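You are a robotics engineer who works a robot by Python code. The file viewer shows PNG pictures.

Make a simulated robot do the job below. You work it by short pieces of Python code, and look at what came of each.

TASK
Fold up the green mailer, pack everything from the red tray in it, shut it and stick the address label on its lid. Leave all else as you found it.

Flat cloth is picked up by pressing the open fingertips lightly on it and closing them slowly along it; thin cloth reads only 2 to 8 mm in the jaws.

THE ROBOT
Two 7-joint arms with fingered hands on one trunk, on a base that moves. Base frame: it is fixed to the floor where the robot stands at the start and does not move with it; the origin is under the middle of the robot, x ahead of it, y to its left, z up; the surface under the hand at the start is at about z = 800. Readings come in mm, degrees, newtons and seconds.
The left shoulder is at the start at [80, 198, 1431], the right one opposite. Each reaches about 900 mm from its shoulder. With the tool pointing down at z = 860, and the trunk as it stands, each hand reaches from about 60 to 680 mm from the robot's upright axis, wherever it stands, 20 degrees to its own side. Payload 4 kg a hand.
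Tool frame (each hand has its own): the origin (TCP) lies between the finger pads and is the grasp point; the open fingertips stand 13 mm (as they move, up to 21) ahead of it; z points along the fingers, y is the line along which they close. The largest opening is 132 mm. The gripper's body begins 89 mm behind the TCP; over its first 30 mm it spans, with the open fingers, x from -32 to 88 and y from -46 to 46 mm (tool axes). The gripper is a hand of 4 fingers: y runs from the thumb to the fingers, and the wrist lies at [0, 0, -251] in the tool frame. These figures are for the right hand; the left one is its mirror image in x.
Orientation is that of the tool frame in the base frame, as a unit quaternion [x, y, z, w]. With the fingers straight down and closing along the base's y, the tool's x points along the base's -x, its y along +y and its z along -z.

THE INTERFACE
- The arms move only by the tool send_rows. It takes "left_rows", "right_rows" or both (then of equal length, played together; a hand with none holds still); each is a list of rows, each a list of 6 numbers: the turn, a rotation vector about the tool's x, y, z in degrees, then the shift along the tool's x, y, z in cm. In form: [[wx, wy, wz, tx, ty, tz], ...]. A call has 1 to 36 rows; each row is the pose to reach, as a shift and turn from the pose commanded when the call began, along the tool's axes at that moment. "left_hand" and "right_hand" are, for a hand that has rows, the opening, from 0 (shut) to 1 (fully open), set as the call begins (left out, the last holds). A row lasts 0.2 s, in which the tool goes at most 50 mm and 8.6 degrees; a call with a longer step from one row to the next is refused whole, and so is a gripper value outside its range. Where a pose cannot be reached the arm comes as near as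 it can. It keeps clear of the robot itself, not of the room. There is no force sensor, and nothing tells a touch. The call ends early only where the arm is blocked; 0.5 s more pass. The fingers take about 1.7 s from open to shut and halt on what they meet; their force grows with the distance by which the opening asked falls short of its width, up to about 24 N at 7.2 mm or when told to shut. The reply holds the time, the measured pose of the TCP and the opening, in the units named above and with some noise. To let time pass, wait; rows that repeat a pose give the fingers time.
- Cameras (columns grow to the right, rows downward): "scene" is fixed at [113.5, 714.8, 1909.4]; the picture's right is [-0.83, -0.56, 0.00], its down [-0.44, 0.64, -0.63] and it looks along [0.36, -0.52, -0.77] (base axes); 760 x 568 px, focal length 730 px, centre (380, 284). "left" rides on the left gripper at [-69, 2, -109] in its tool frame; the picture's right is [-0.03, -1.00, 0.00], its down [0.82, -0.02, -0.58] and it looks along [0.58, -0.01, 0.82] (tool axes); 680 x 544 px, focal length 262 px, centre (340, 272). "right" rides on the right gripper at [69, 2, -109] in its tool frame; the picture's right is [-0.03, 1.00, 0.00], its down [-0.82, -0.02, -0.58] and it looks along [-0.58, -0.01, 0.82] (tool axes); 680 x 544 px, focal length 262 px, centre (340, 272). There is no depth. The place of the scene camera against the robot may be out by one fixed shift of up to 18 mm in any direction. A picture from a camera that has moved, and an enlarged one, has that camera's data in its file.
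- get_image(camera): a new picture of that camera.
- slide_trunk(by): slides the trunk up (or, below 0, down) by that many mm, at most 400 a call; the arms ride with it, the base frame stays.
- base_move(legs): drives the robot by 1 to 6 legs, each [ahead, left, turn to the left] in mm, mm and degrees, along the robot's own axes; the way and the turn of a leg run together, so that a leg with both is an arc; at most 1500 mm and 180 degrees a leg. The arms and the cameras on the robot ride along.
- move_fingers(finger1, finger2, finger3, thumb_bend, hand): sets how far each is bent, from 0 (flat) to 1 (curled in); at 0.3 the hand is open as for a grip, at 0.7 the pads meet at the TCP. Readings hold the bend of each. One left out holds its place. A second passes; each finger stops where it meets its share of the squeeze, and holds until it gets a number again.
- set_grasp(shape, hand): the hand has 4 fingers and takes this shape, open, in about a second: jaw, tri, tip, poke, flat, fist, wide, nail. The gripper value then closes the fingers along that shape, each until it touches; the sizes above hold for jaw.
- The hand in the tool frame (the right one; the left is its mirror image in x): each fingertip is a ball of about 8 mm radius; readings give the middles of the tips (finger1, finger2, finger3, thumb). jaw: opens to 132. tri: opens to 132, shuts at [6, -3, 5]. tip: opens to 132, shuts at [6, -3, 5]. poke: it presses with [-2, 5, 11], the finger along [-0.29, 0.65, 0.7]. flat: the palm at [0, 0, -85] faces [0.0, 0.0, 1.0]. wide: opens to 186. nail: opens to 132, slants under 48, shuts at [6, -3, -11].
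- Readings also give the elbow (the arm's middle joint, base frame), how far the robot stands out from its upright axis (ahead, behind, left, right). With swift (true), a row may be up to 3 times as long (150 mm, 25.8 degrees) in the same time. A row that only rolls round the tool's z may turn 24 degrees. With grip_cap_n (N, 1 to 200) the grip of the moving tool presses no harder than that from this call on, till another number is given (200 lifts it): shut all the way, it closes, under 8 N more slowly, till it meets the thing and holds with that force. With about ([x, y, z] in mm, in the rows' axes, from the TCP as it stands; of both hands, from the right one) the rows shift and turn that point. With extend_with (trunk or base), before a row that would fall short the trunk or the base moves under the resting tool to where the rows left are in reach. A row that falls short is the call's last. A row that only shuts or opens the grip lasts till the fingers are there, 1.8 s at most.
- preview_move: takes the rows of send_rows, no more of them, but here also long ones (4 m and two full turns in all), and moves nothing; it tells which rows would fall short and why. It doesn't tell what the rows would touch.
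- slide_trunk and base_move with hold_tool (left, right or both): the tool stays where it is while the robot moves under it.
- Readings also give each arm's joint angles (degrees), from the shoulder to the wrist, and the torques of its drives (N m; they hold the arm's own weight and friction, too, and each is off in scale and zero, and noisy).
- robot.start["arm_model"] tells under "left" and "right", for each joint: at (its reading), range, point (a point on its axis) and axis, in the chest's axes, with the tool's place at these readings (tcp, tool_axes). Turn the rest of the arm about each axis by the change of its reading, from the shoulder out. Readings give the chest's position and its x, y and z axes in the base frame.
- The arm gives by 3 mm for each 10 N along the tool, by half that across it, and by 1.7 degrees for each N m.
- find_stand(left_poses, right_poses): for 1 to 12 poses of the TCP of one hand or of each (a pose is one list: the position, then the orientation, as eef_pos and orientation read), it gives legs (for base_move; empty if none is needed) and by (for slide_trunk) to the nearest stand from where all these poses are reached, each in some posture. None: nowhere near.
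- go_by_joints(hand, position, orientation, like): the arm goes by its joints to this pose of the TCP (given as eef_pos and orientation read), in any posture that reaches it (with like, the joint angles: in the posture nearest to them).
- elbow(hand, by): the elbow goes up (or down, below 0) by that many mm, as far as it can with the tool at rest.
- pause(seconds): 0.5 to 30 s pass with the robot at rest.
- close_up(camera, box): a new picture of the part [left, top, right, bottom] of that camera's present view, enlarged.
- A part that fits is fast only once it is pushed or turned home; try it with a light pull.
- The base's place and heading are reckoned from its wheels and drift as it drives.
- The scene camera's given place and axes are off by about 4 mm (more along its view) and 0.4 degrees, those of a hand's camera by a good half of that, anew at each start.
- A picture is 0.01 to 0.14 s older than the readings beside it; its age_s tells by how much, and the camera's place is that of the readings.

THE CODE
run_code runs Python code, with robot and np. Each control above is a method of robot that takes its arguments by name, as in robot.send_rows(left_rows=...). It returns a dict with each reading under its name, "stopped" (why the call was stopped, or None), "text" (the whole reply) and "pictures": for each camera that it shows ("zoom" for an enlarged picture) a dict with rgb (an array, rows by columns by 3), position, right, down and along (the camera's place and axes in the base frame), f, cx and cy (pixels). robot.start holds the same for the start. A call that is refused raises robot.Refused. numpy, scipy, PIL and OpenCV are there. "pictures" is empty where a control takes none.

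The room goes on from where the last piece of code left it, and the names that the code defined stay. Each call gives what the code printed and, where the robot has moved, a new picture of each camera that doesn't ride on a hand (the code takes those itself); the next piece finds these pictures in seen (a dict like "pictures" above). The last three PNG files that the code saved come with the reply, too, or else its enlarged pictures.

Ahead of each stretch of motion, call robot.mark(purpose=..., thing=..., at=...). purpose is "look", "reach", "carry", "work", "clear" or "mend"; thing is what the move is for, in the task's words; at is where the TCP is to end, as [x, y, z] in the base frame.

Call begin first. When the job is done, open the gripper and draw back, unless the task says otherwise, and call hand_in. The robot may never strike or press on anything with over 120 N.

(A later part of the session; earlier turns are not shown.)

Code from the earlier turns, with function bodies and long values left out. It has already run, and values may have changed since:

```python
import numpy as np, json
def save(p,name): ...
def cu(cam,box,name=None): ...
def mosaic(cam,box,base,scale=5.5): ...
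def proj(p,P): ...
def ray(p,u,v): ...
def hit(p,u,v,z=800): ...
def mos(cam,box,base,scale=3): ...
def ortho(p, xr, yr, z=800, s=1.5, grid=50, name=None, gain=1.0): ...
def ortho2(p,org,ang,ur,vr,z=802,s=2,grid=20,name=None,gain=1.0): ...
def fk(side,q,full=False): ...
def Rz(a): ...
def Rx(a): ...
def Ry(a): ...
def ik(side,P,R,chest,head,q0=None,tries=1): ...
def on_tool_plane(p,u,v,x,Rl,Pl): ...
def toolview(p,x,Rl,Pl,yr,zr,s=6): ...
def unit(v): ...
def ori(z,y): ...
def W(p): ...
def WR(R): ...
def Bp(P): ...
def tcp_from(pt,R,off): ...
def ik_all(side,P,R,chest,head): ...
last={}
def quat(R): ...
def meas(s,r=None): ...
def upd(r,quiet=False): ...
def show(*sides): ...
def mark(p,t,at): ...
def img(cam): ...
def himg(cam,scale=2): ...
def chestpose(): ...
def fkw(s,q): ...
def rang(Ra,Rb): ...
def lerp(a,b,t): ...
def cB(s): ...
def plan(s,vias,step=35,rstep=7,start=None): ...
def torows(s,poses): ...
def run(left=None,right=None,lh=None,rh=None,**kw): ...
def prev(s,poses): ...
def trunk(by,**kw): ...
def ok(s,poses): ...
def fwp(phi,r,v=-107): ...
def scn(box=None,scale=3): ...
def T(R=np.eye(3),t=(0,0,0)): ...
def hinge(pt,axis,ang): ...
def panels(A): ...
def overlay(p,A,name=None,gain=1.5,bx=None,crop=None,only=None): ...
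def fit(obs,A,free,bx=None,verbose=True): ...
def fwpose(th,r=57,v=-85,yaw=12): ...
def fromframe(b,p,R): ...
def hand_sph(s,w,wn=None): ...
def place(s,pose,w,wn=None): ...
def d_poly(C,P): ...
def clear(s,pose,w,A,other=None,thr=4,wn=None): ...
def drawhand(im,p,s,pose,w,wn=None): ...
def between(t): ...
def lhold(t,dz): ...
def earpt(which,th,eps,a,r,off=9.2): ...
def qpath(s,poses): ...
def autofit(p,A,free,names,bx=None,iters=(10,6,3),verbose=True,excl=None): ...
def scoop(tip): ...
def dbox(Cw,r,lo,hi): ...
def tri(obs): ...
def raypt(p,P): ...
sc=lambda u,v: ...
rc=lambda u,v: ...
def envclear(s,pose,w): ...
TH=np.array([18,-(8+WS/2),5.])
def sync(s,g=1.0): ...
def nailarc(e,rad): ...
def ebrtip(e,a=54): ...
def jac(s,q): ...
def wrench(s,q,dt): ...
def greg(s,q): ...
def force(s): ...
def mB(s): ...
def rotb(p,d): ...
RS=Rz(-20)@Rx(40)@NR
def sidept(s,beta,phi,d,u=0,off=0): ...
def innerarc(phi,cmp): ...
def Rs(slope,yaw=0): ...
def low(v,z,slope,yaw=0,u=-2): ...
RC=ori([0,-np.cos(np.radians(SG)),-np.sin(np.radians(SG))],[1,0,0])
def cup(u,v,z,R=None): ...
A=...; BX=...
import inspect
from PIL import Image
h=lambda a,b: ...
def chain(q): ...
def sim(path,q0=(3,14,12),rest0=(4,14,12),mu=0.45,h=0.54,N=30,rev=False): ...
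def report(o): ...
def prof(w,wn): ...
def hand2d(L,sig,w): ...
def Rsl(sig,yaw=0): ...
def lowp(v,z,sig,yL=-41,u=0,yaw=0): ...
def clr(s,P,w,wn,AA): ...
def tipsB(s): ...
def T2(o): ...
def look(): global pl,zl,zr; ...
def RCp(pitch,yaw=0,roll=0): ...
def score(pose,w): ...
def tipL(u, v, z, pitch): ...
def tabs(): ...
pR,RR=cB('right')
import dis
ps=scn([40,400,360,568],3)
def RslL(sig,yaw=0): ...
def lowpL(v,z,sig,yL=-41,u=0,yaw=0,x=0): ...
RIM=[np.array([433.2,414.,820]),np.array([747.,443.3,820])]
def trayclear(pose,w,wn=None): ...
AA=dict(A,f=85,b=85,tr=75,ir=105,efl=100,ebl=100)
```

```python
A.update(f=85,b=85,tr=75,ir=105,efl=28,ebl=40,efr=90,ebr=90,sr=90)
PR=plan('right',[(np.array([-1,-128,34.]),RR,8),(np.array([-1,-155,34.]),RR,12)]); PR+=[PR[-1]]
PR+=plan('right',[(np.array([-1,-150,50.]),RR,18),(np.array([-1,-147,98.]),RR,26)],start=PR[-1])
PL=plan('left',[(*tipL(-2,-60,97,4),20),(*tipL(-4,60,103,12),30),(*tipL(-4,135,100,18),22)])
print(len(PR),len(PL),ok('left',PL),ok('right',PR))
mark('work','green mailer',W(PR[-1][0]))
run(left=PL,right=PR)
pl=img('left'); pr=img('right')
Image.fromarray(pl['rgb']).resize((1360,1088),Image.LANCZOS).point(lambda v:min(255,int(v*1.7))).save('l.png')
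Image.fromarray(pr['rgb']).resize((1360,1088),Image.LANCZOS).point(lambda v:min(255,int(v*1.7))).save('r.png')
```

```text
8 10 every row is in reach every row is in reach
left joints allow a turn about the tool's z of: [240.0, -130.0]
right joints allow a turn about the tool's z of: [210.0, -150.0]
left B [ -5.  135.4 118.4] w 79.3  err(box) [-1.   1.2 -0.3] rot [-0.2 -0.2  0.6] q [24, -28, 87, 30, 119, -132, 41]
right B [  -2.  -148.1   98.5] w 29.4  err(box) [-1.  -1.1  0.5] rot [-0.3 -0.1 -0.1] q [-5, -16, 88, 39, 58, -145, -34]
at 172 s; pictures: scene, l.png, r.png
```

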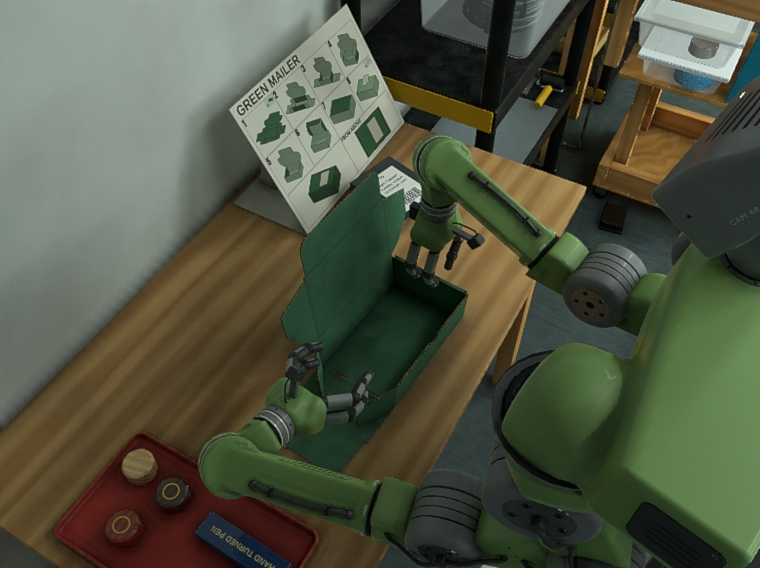

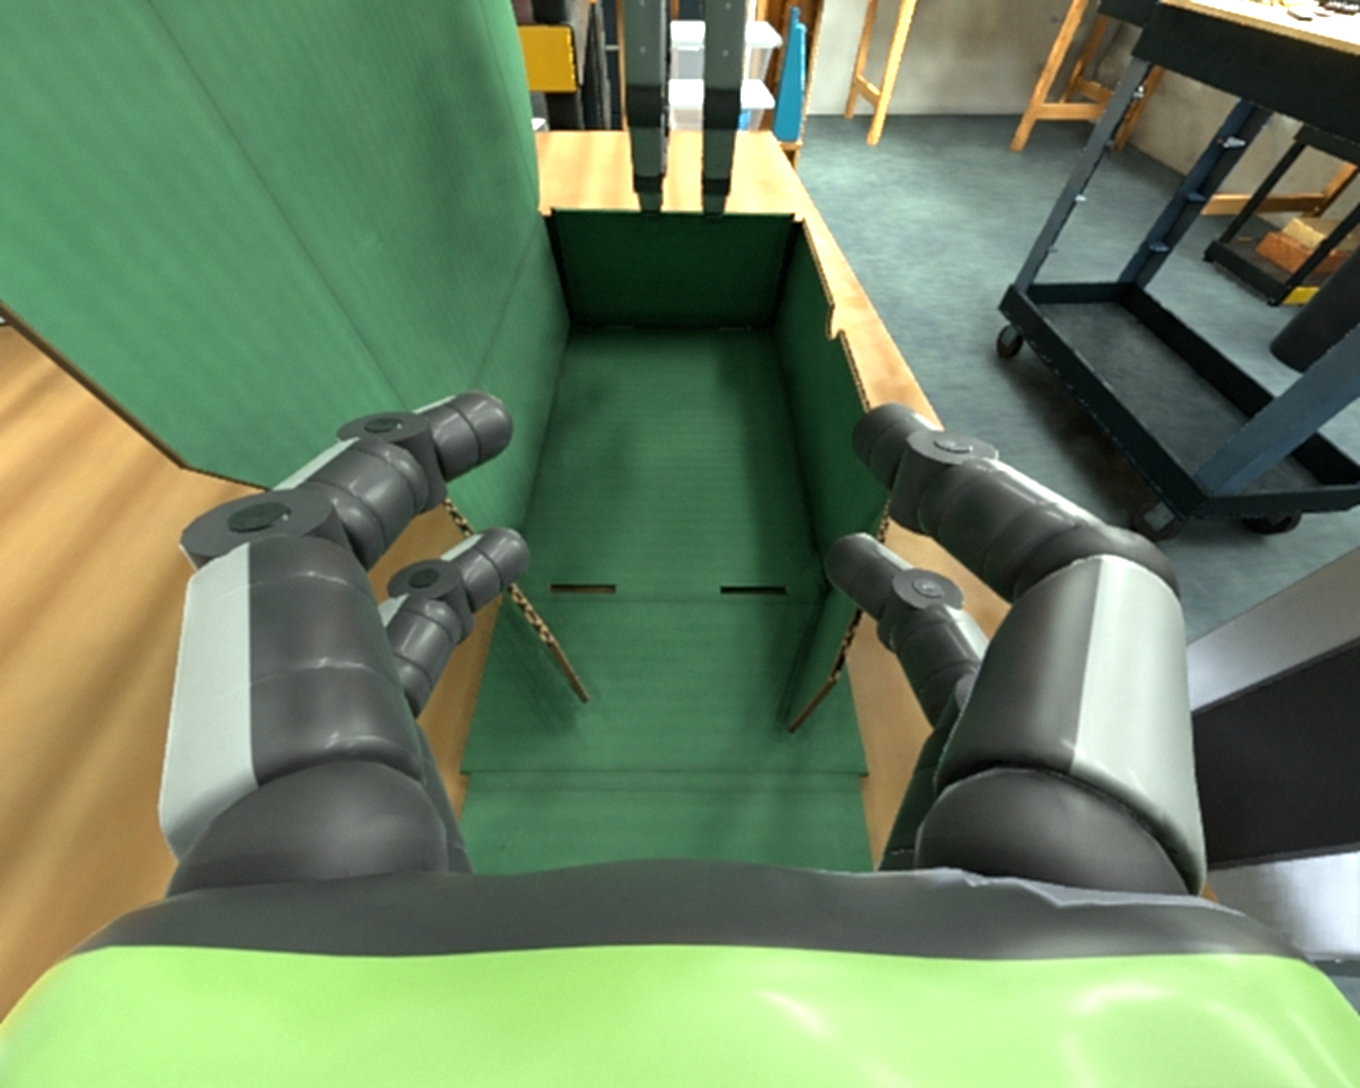

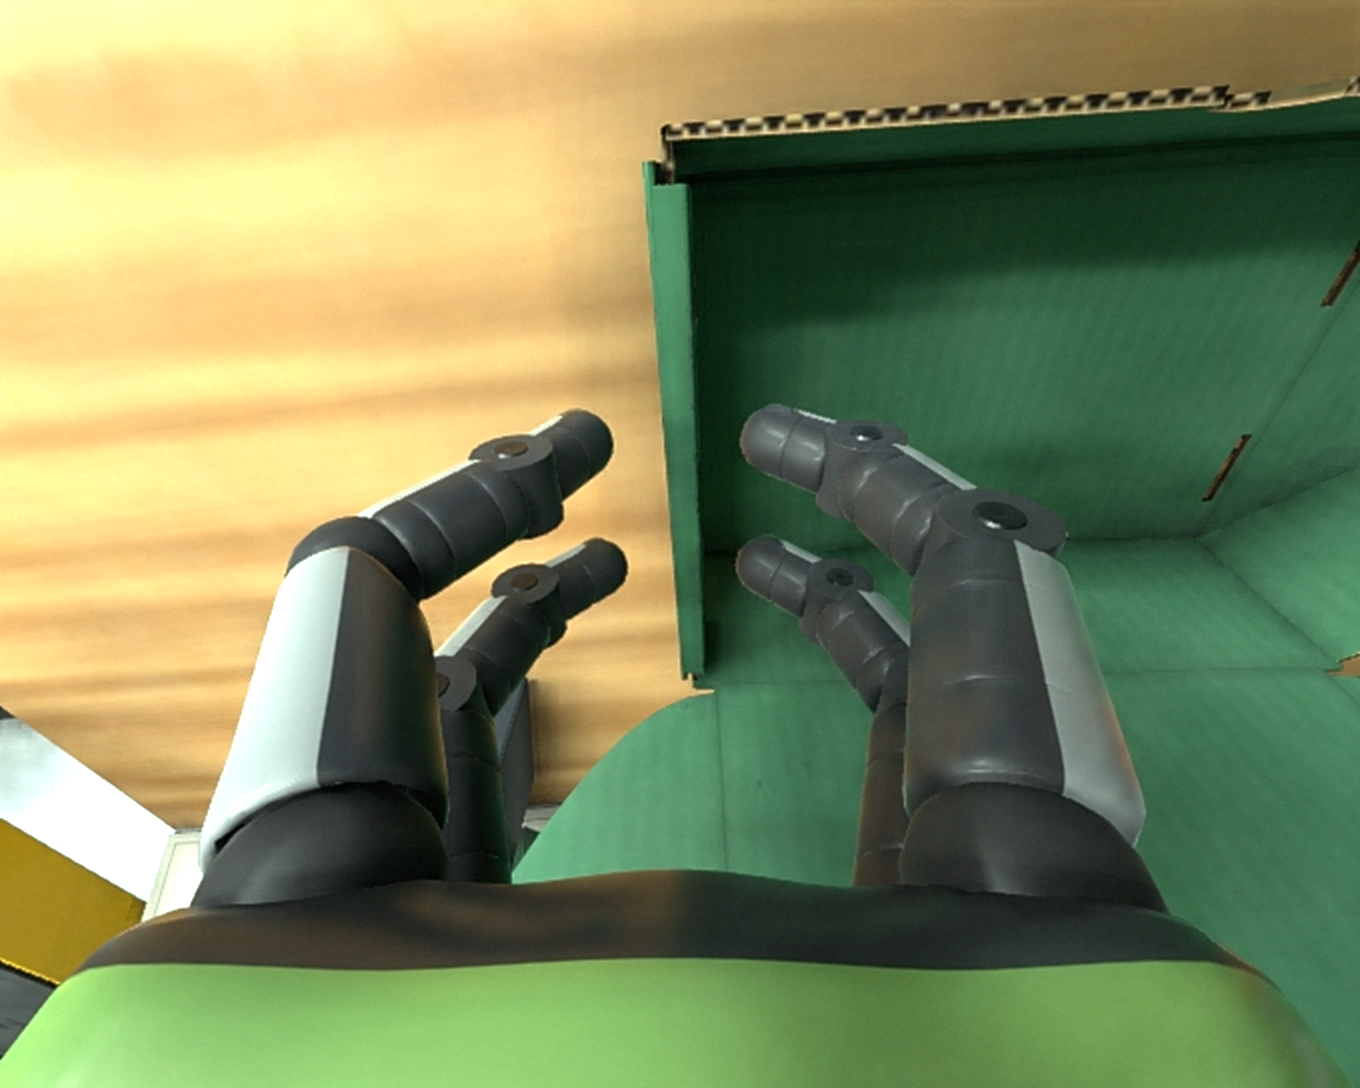

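```python
obs=[(pl,'slotl-1',0,h(721,587)),(pl,'slotl-1',1,h(785,588)),(pl,'slotl1',0,h(615,585)),(pl,'slotl1',1,h(552,584)),(pl,'sl',2,h(462,772)),(pl,'sl',3,h(866,774)),
     (pl,'ebl',2,h(587,700)),(pl,'efl',2,h(791,731)),(pl,'f',8,h(803,220)),(pl,'b',3,h(545,214)),(pl,'f',3,h(840,333)),
     (pr,'f',8,h(668,131)),(pr,'sr',3,h(649,163)),(pr,'b',3,h(695,685)),(pr,'floor',2,h(1199,537)),(pr,'slotl1',0,h(1242,436)),(pr,'slotl1',1,h(1203,499)),(pr,'slotl-1',0,h(1322,305)),(pr,'f',7,h(1226,94))]
b0=dict(c=BX['c']+np.array([0,-30,0]),a=BX['a'])
print(np.round(panels(A)['sl'],1))
A2,B2=fit(obs,A,['f','b','efl','ebl','sr','x','y','a'],bx=b0)
overlay(pl,A2,'o2.png',gain=1.6,bx=B2)
a=cu('left',[280,150,340,180])['rgb']; b=cu('left',[340,150,400,180])['rgb']
Image.fromarray(np.hstack([a,b])).point(lambda v:min(255,int(v*4))).save('z.png')
```

```text
[[-78.5 121.5   1.2]
 [ 78.5 121.5   1.2]
 [ 78.5 197.    1.2]
 [-78.5 197.    1.2]]
{'f': 85.6, 'b': 86.7, 'efl': 23.5, 'ebl': 41.1, 'sr': 90.2, 'x': 528.4, 'y': 48.1, 'a': -0.6} res [-0.8  0.7 -0.4  0.6 -0.6  1.1 -1.7  1.2 -1.1 -0.1 -0.3  0.2  0.7  1.
 -0.5  1.4 -0.1 -1.3 -1.2 -1.  -0.  -1.2 -1.3 -0.2 -0.  -0.6 -0.3 -1.
 -0.8 -1.4 -1.  -1.5 -1.  -0.6 -1.2 -1.8 -0.4 -0.7]
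at 172 s; pictures: o2.png, z.png
```

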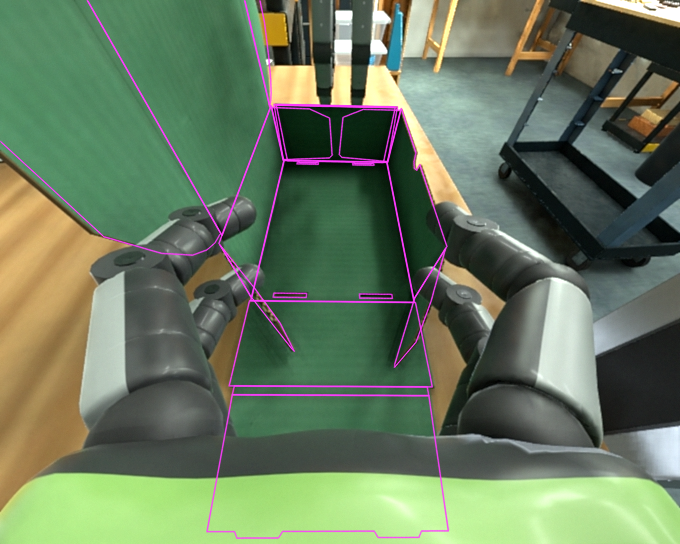

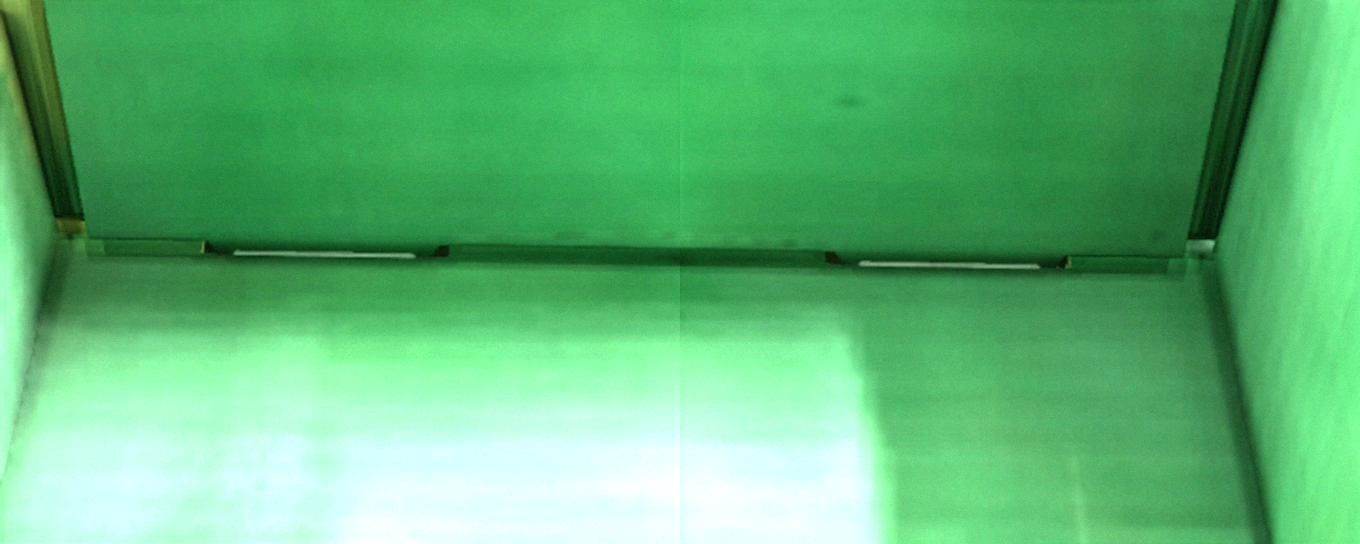

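```python
BX.update(B2); A.update(A2)
print(cB('left')[0],cB('right')[0])
PR=plan('right',[(np.array([0,-90,108.]),Rsl(84),30),lowp(-75,88,70,yL=-55),lowp(-32,50,55,yL=-74),(*lowp(-20,18,48,yL=-74),20)])
PR+=[lowp(-20,z,47,yL=-74) for z in (12,7,3.5,3.5)]
ws=np.minimum(30+np.arange(len(PR))*15.5,132)
for p,w in zip(PR,ws):
    c=[x for x in clear('right',p,w,A,thr=6)+clear('right',p,min(132,w+25),A,thr=6)]
    print(np.round(p[0]),round(w),c)
PL=plan('left',[(np.array([-4,178,112.]),RCp(19),8),(np.array([-4,183,100.]),RC,10),(np.array([-4,182,38.]),RC,16),(np.array([-3,176,36.]),RC,8)])
print(len(PR),len(PL),ok('right',PR),ok('left',PL))
ws=np.minimum(80+np.arange(len(PL))*14,132)
for p,w in zip(PL,ws):
    c=clear('left',p,w,A,thr=5)
    if c: print('L',np.round(p[0]),round(w),c)
```

```text
[ -3.4831351  163.40585907 118.66410227] [  -5.62293845 -117.79497908   98.        ]
[ -0. -92. 107.] 30 []
[  0. -63. 109.] 46 []
[  0. -33. 111.] 61 []
[  0.  -9. 107.] 76 []
[  0.  13. 100.] 92 []
[ 0. 27. 89.] 108 []
[ 0. 32. 71.] 123 []
[ 0. 31. 66.] 132 ['thtip-floor 2', 'thtip-table 4', 'thtip-floor 2', 'thtip-table 4']
[ 0. 31. 61.] 132 ['thtip-floor -3', 'thtip-table -1', 'thtip-floor -3', 'thtip-table -1']
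[ 0. 31. 58.] 132 ['thtip-floor -7', 'thtip-table -4', 'thtip-floor -7', 'thtip-table -4']
[ 0. 31. 58.] 132 ['thtip-floor -7', 'thtip-table -4', 'thtip-floor -7', 'thtip-table -4']
11 8 every row is in reach every row is in reach
at 172 s; pictures: scene
```

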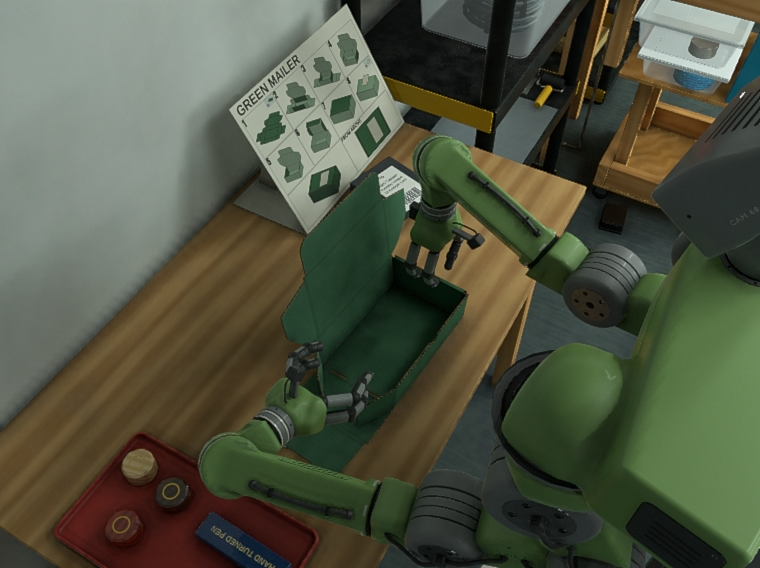

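```python
PR=PR[:7]+[lowp(-20,z,47,yL=-74) for z in (15,11,7,3.5,3.5)]
mark('reach','floor and left ears of the green mailer',W(PR[-1][0]))
run(left=PL,right=PR,lh=132/186,rh=1.0)
print(tipsB('left')); print(tipsB('right'))
pl=img('left'); overlay(pl,A,'o2.png',gain=1.6)
```

```text
left joints allow a turn about the tool's z of: [220.0, -150.0]
right joints allow a turn about the tool's z of: [230.0, -150.0]
left B [ -3.7 177.   35.2] w 131.9  err(box) [-0.7  1.  -0.8] rot [-0.1 -0.5  0.4] q [25, -20, 71, 29, 112, -127, 29]
right B [ 0.8 30.8 63.6] w 131.1  err(box) [0.8 0.1 6. ] rot [-1.5 -0.3 -0.3] q [-2, -13, 73, 40, 87, -126, -43]
[[ 71.  166.1  50.9]
 [ 69.8 179.5  16.9]
 [-77.4 177.8  16.9]
 [-77.6 165.9  50.3]]
[[-16.6  89.6 109. ]
 [ 19.1  89.5 108.5]
 [ 18.9 -19.8  11.3]
 [-18.9 -20.5  11.4]]
at 176 s; pictures: scene, o2.png
```

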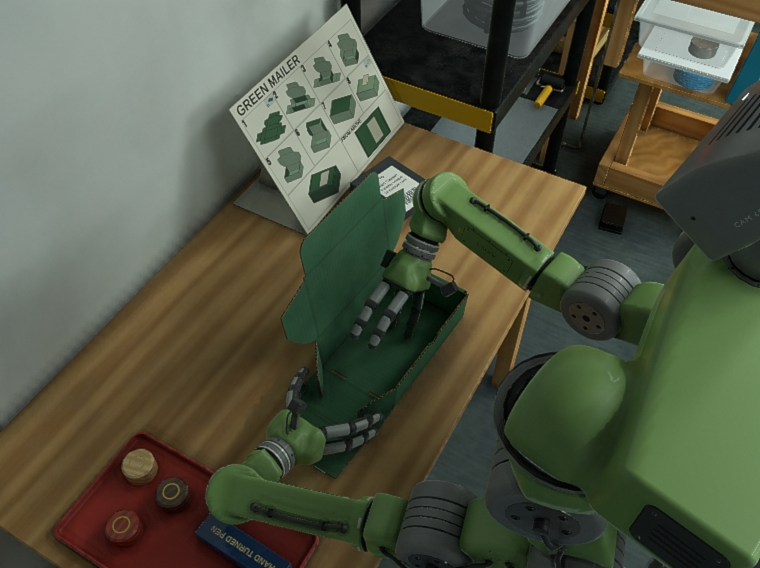

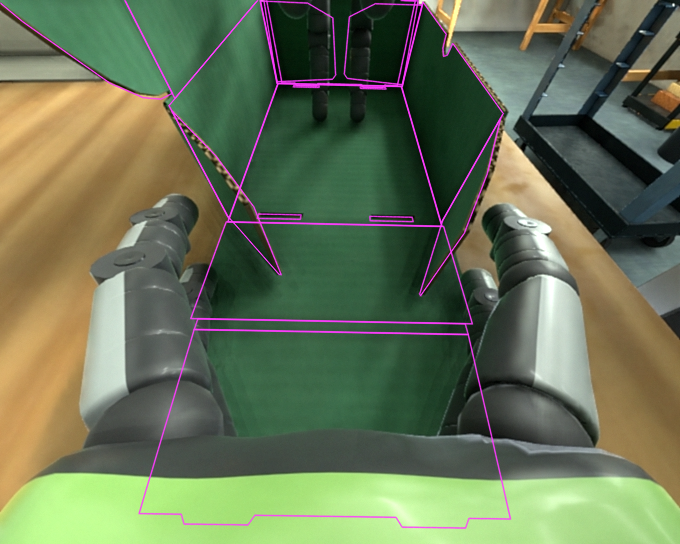

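```python
mark('work','left ears of the green mailer',W(np.array([0,122.5,38.])))
run(left=[(np.array([u,v,38.]),RC) for u,v in [(-2,175),(-1,174),(0,173),(0,171),(0,168),(0,164)]],lh=70/186)
print(last['left_width'],tipsB('left').tolist())
run(left=[(np.array([0,v,38.]),RC) for v in (156,147,138,131,126,123)])
print(last['left_width'],tipsB('left').tolist()); force('left')
pl=img('left'); overlay(pl,dict(A,efl=115,ebl=115),'o2.png',gain=1.6)
pr=img('right'); overlay(pr,dict(A,efl=115,ebl=115),'o.png',gain=1.6)
```

```text
left joints allow a turn about the tool's z of: [220.0, -150.0]
left B [ -1.2 164.8  38.1] w 67.2  err(box) [-1.2  0.8  0.1] rot [-0.1 -0.5  0.3] q [23, -21, 71, 30, 111, -125, 29]
67.2 [[33.8, 155.4, 54.7], [30.3, 167.1, 21.0], [-34.4, 167.1, 19.3], [-52.2, 153.0, 52.3]]
left joints allow a turn about the tool's z of: [210.0, -150.0]
left B [1.000e-01 1.251e+02 3.840e+01] w 66.5  err(box) [0.1 2.1 0.4] rot [-0.1 -0.5  0.3] q [17, -23, 70, 33, 108, -117, 27]
66.5 [[40.7, 114.3, 54.4], [41.4, 126.9, 20.2], [-40.3, 126.4, 19.1], [-41.3, 114.0, 53.7]]
left pushes with [-1.2 -1.6  1.4] N, moment [ 0.05 -0.15  0.49]
at 180 s; pictures: scene, o2.png, o.png
```

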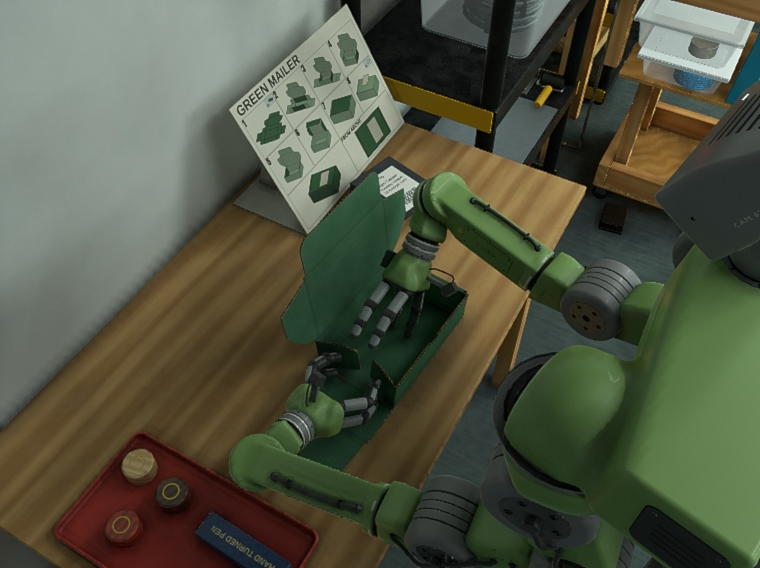

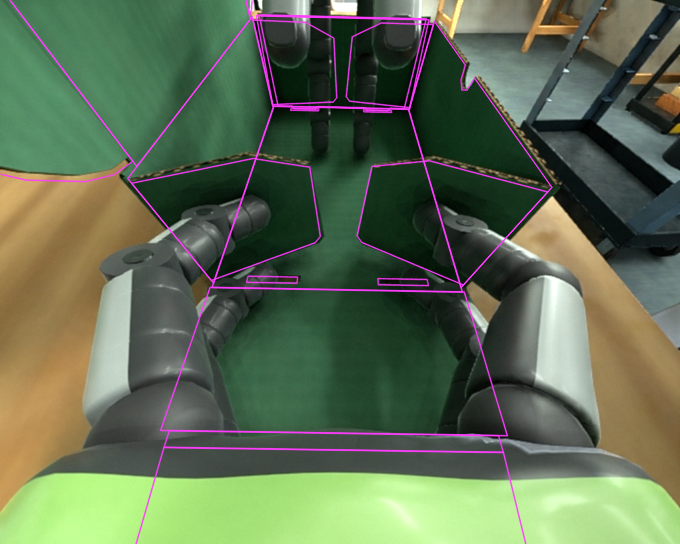

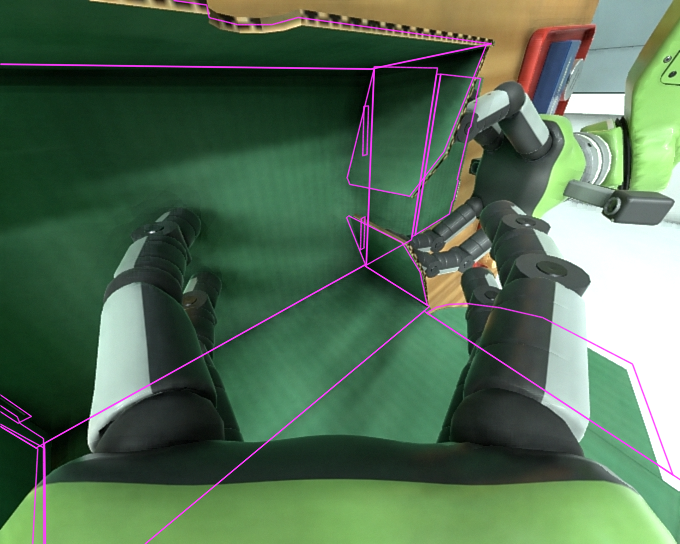

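```python
AA=dict(A,efl=115,ebl=115)
PR=[lowp(v,3.5,s,yL=-74) for v,s in [(-19.7,52),(-19.2,58),(-18.8,64),(-18.4,69),(-18.2,73),(-18,76)]]
pL=cB('left')
for p in PR: print(clear('right',(p[0]+np.array([0,0,6.5]),p[1]),132,AA,other=('left',mB('left'),66),thr=3))
sc0=lowpL(296,30,50,yL=-31,yaw=20,x=-18,u=-5); sc1=lowpL(291,10,50,yL=-31,yaw=20,x=-18,u=-5)
PL1=[pL]*5+[(np.array([0,127,38.]),RC),(np.array([0,135,38.]),RC),(np.array([0,148,40.]),RC),(np.array([0,165,45.]),RC)]
from scipy.spatial.transform import Rotation as Rot
mid=lerp((np.array([0,165,45.]),RC),sc0,0.5); mid=(np.array([-3,225,70.]),mid[1])
PL2=plan('left',[mid,sc0,(*sc1,8)],rstep=8,start=PL1[-1])
print(len(PL2),ok('left',PL1+PL2)); print(qpath('left',PL1+PL2)[-1])
for p in PL2:
    print(np.round(p[0]),trayclear(p,55),clear('left',p,55,dict(A,efl=95,ebl=95),other=('right',PR[-1],132),thr=4))
```

```text
['thtip-floor -0', 'thtip-table 2']
['thtip-floor -0', 'thtip-table 2']
['thtip-floor -0', 'thtip-table 2', 'HAND f2tip-f1tip 15']
['thtip-floor -0', 'thtip-table 2', 'HAND f2tip-f1tip 9']
['thtip-floor -0', 'thtip-table 2', 'HAND f22-f1tip 8']
['thtip-floor -0', 'thtip-table 2', 'HAND f22-f1tip 8']
14 every row is in reach
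(0, [29, -24, 61, 69, 87, -128, -35])
[ -1. 176.  49.] rim 49 plug pen 61 wrist table 19 []
[ -1. 186.  54.] rim 55 plug pen 77 wrist table 21 []
[ -2. 197.  58.] rim 64 plug pen 89 plug table 23 []
[ -2. 208.  63.] rim 72 plug pen 94 plug table 25 []
[ -3. 218.  67.] rim 80 body pen 100 plug table 28 []
[ -2. 229.  69.] rim 76 f30 pen 103 body table 29 []
[  2. 239.  66.] rim 65 f30 pen 100 body table 26 []
[  6. 249.  63.] rim 55 f30 pen 96 body table 23 []
[ 10. 260.  60.] rim 45 f30 pen 91 body table 21 []
[ 14. 270.  57.] rim 37 f30 pen 82 f30 table 20 []
[ 18. 280.  54.] rim 30 f30 pen 73 f30 table 19 []
[ 19. 281.  48.] rim 25 f30 pen 70 f30 table 14 []
[ 19. 280.  41.] rim 21 f30 pen 71 f30 table 6 []
[ 19. 278.  34.] rim 19 f30 pen 70 body table -1 ['thtip-table -1']
at 180 s; pictures: scene
```

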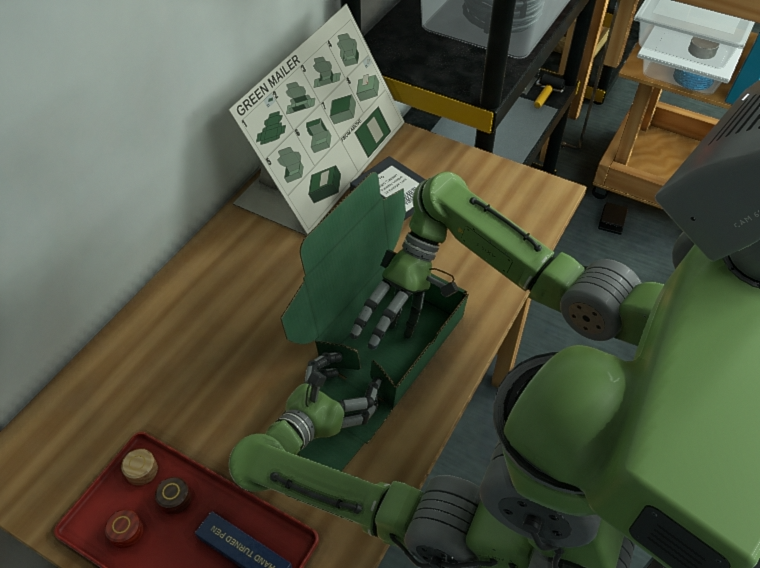

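```python
run(left=PL1,right=PR)
print(tipsB('right'))
pl=img('left'); overlay(pl,dict(A,efl=97,ebl=97),'o2.png',gain=1.6)
good=(last['stopped'] is None) and tipsB('right')[:2,2].max()<56
if good:
    mark('reach','left side wall of the green mailer',W(sc1[0]))
    run(left=PL2,lh=46/186)
    print(last['left_fingertips'],tipsB('left'))
    pl=img('left'); overlay(pl,dict(A,efl=97,ebl=97),'o.png',gain=1.3)
```

```text
left joints allow a turn about the tool's z of: [220.0, -150.0]
right joints allow a turn about the tool's z of: [210.0, -160.0]
left B [ -0.5 166.9  45. ] w 69.6  err(box) [-0.5  1.9  0. ] rot [-0.1 -0.4  0.2] q [24, -22, 72, 30, 112, -126, 30]
right B [ 2.5 51.4 31.2] w 131.3  err(box) [ 2.5 -1.2  4.9] rot [-1.5 -0.3 -0.1] q [-20, -11, 72, 43, 57, -126, -31]
[[-15.7 125.   43.4]
 [ 20.8 124.5  42. ]
 [ 21.2 -21.7  10.6]
 [-15.7 -21.2  10.3]]
left joints allow a turn about the tool's z of: [150.0, -220.0]
left B [ 16.4 278.3  33.1] w 46.3  err(box) [-2.6  0.4 -0.7] rot [-0.2 -0.5  0.3] q [29, -25, 60, 70, 87, -127, -36]
[[-19.3, 31.3, 5.0], [19.2, 29.8, 5.4], [19.0, -30.8, 5.7], [-18.3, -30.7, 5.7]] [[  7.6 246.1  49.4]
 [ 43.4 260.3  48.4]
 [ 27.5 303.5   9. ]
 [ -7.5 290.4   8.7]]
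at 186 s; pictures: scene, o2.png, o.png
```

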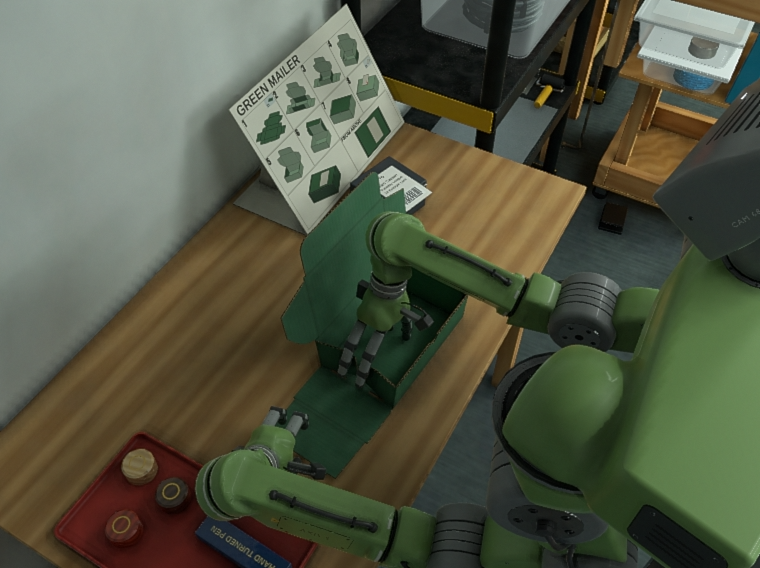

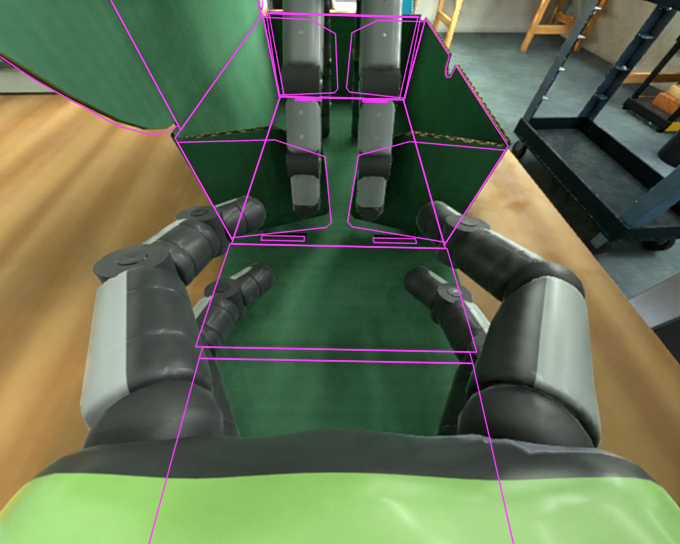

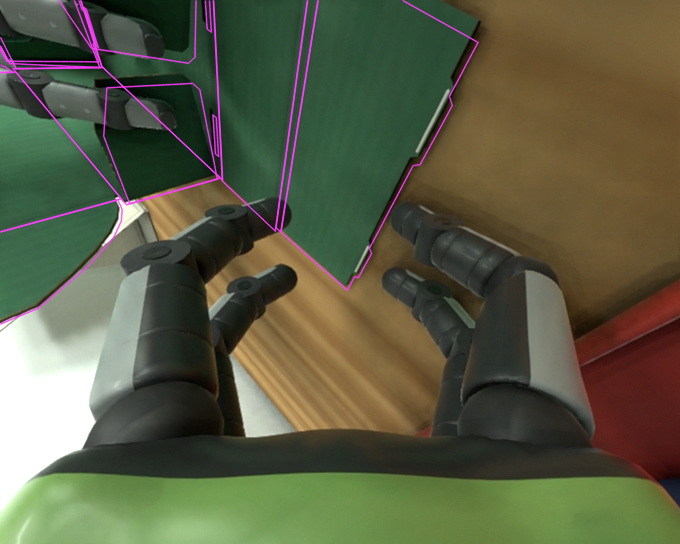

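```python
A.update(efl=96,ebl=96)
zl=cu('left',[330,10,500,300]); Image.fromarray(zl['rgb']).point(lambda v:min(255,int(v*1.8))).save('z.png')
z2=cu('left',[350,140,460,260]); Image.fromarray(z2['rgb']).point(lambda v:min(255,int(v*2.2))).save('z2.png')
```

```text
at 186 s; pictures: z.png, z2.png
```

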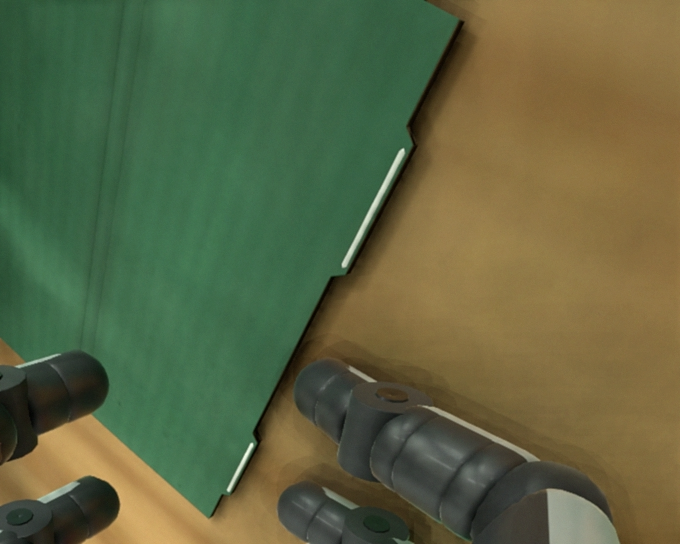

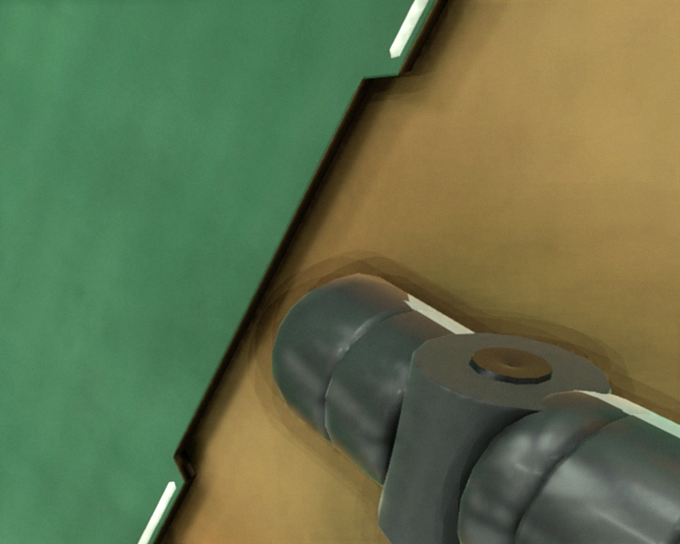

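```python
for z in (802.3,805,808):
    print(z,[np.round(Bp(hit(p,a,b,z=z))[:2],1).tolist() for p,a,b in [(z2,362,80),(z2,174,457),(zl,458,19),(zl,210,517),(zl,406,126)]])
print(np.round(Bp(hit(z2,330,345,z=808)),1))
```

```text
802.3 [[-29.5, 274.6], [22.2, 274.9], [-75.5, 274.2], [66.9, 274.9], [-60.1, 274.5]]
805 [[-30.5, 275.6], [19.9, 275.9], [-75.4, 275.2], [63.6, 275.9], [-60.4, 275.5]]
808 [[-31.7, 276.8], [17.4, 277.0], [-75.4, 276.4], [60.0, 277.1], [-60.8, 276.7]]
[ -7.7 287.    8. ]
at 186 s; pictures: none, as the robot has not moved
```

```python
def scL(v,z,s=50): return lowpL(v,z,s,yL=-31,yaw=20,x=-18,u=-5)
mark('work','left side wall of the green mailer',W(scL(240,72,64)[0]))
run(left=[scL(289,7),scL(286,6.3),scL(283,6.3),scL(280,6.3),scL(277,6.6)])
print(tipsB('left')); force('left')
z2=cu('left',[350,140,460,260]); Image.fromarray(z2['rgb']).point(lambda v:min(255,int(v*2.2))).save('z2.png')
```

```text
left joints allow a turn about the tool's z of: [150.0, -220.0]
left B [ 16.5 267.1  31.3] w 46.3  err(box) [-2.5  3.2  0.9] rot [ 0.3 -0.4  0.2] q [28, -26, 60, 71, 85, -126, -36]
[[  7.6 234.8  47.4]
 [ 43.5 248.9  46.4]
 [ 27.6 292.4   7.3]
 [ -7.1 279.5   7.7]]
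left pushes with [ 2.3 -2.  -5.1] N, moment [-0.69  0.53 -0.46]
at 188 s; pictures: scene, z2.png
```

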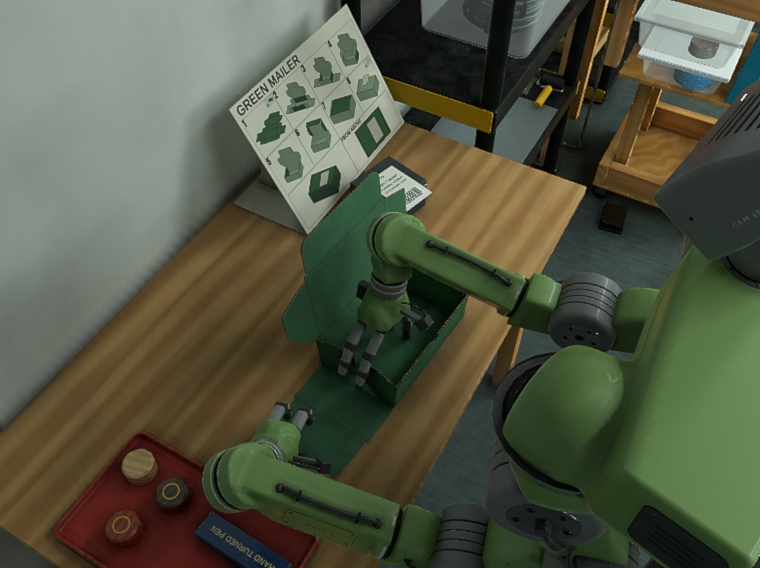

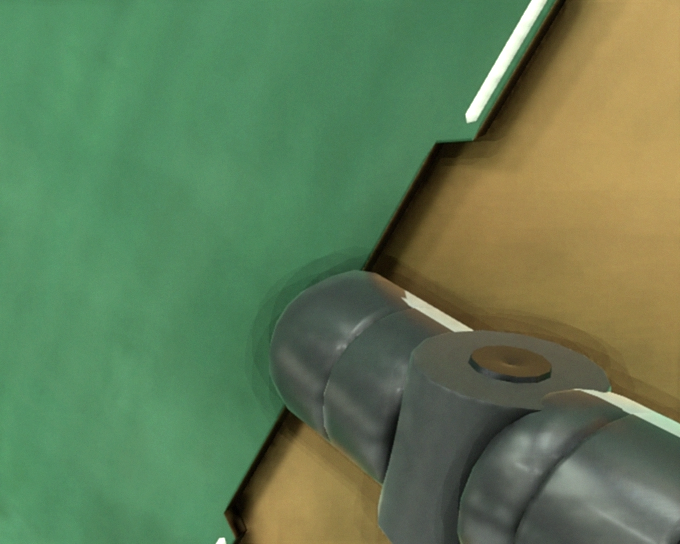

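```python
def arcL(phi,push=7.0):
    p=sidept(1,0,phi,155.8-push)+np.array([0,4,8.2])-np.array([0,0,1.0])
    return scL(p[1],p[2],50+16*phi/72)
print([np.round(sidept(1,0,f,155.8-7)+np.array([0,4,7.2]),1).tolist() for f in (0,2,5,9,14,72)])
run(left=[scL(274.5,6.8)]+[arcL(f) for f in (0,2,5,9,14)])
print(tipsB('left')); force('left')
pl=img('left'); overlay(pl,dict(A,tl=7,il=7),'o.png',gain=1.3)
```

```text
[[0.0, 274.3, 8.4], [0.0, 274.3, 10.8], [0.0, 274.0, 14.5], [0.0, 273.5, 19.4], [0.0, 272.3, 25.4], [0.0, 226.8, 75.8]]
left joints allow a turn about the tool's z of: [160.0, -210.0]
left B [ 15.  260.1  47. ] w 48.1  err(box) [-4.3  2.2 -1. ] rot [ 0.2 -0.6  0.2] q [25, -27, 64, 72, 84, -128, -31]
[[  6.4 227.1  61.6]
 [ 42.3 241.3  60.8]
 [ 25.8 286.7  24.2]
 [-11.4 276.6  22.1]]
left pushes with [ 1.5 -1.4  1.3] N, moment [-0.62  0.62 -0.35]
at 190 s; pictures: scene, o.png
```

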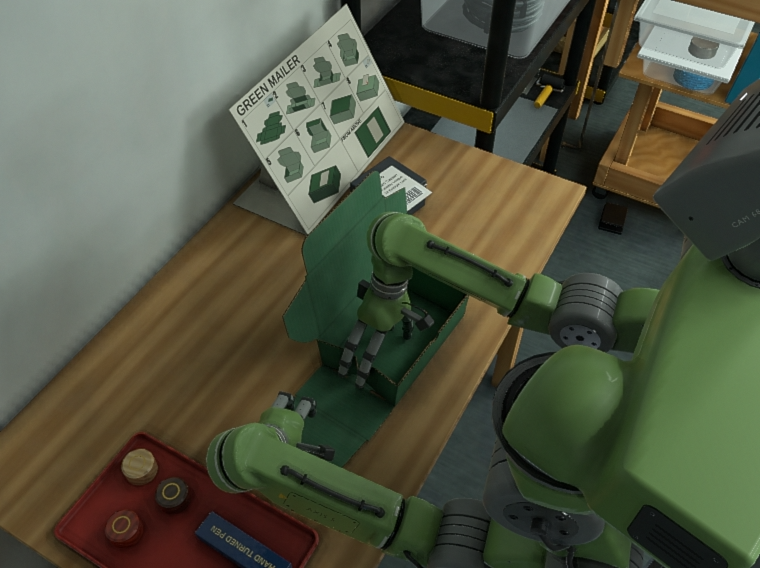

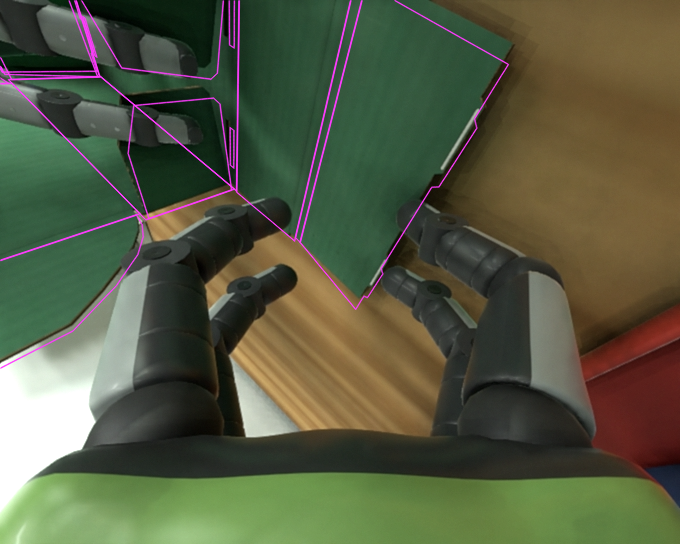

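```python
run(left=[arcL(f) for f in (20,27,34,41,48,55,62,68,73)])
print(tipsB('left')); force('left')
pl=img('left'); overlay(pl,dict(A,tl=36,il=36),'o.png',gain=1.3)
```

```text
left joints allow a turn about the tool's z of: [190.0, -190.0]
left B [ 20.1 208.3  95.1] w 44.7  err(box) [-0.8  1.2  1.8] rot [0.3 0.1 0.1] q [9, -28, 76, 69, 75, -138, -9]
[[ 12.5 172.8 102.9]
 [ 48.3 187.2 102. ]
 [ 29.1 239.2  77.6]
 [ -6.2 224.1  79.9]]
left pushes with [ 1.4 -5.1 -5.6] N, moment [-0.18  0.24  0.03]
at 192 s; pictures: scene, o.png
```

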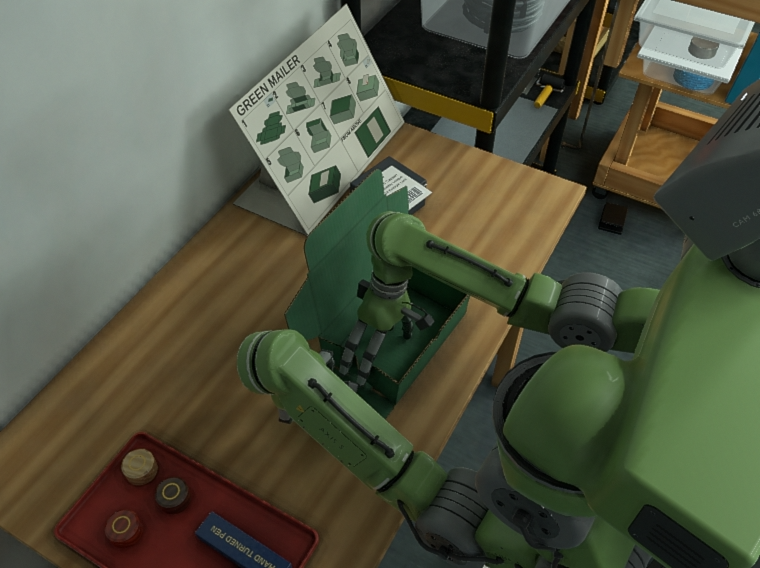

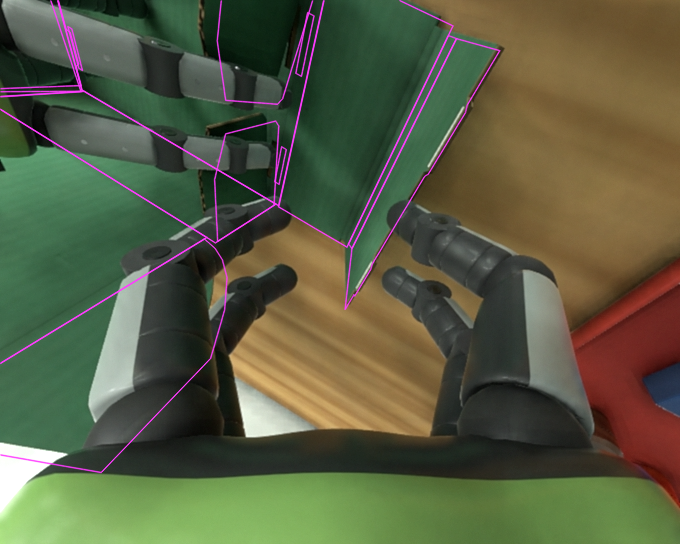

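```python
P=plan('left',[lowpL(250,80,60,yaw=15,u=8,yL=-31),lowpL(285,62,47,yaw=7,u=3,yL=-31),lowpL(296,42,38,yaw=2,u=-2,yL=-31),lowpL(294,25,33,u=-3)],step=25)
print(len(P),ok('left',P),qpath('left',P)[-1],trayclear(P[-1],132,66))
mark('reach','left side wall of the green mailer',W(P[-1][0]))
run(left=P)
r=robot.move_fingers(finger1=0.3,finger2=0.3,finger3=0.5,thumb_bend=0.5,hand='left'); upd(r,quiet=True)
print(last['left_fingertips'],tipsB('left'))
pl=img('left'); overlay(pl,dict(A,tl=13,il=13),'o.png',gain=1.3)
Image.fromarray(pl['rgb']).resize((1360,1088),Image.LANCZOS).point(lambda v:min(255,int(v*1.6))).save('l.png')
```

```text
6 every row is in reach (0, [35, -15, 67, 42, 119, -153, -38]) rim 25 th0 pen 60 body table 17
left joints allow a turn about the tool's z of: [150.0, -230.0]
left B [ -5.3 275.9  62.1] w 45.6  err(box) [-2.3  0.1 -0. ] rot [-0.4 -0.3  0.6] q [35, -17, 69, 42, 119, -152, -39]
[[-17.7, 61.3, 6.6], [18.2, 61.2, 8.1], [17.6, -40.7, 4.9], [-19.2, -40.1, 5.2]] [[-22.9 236.9 110.2]
 [ 13.  236.1 109.5]
 [ 12.3 294.3  25.8]
 [-24.5 293.3  25.9]]
at 196 s; pictures: scene, o.png, l.png
```

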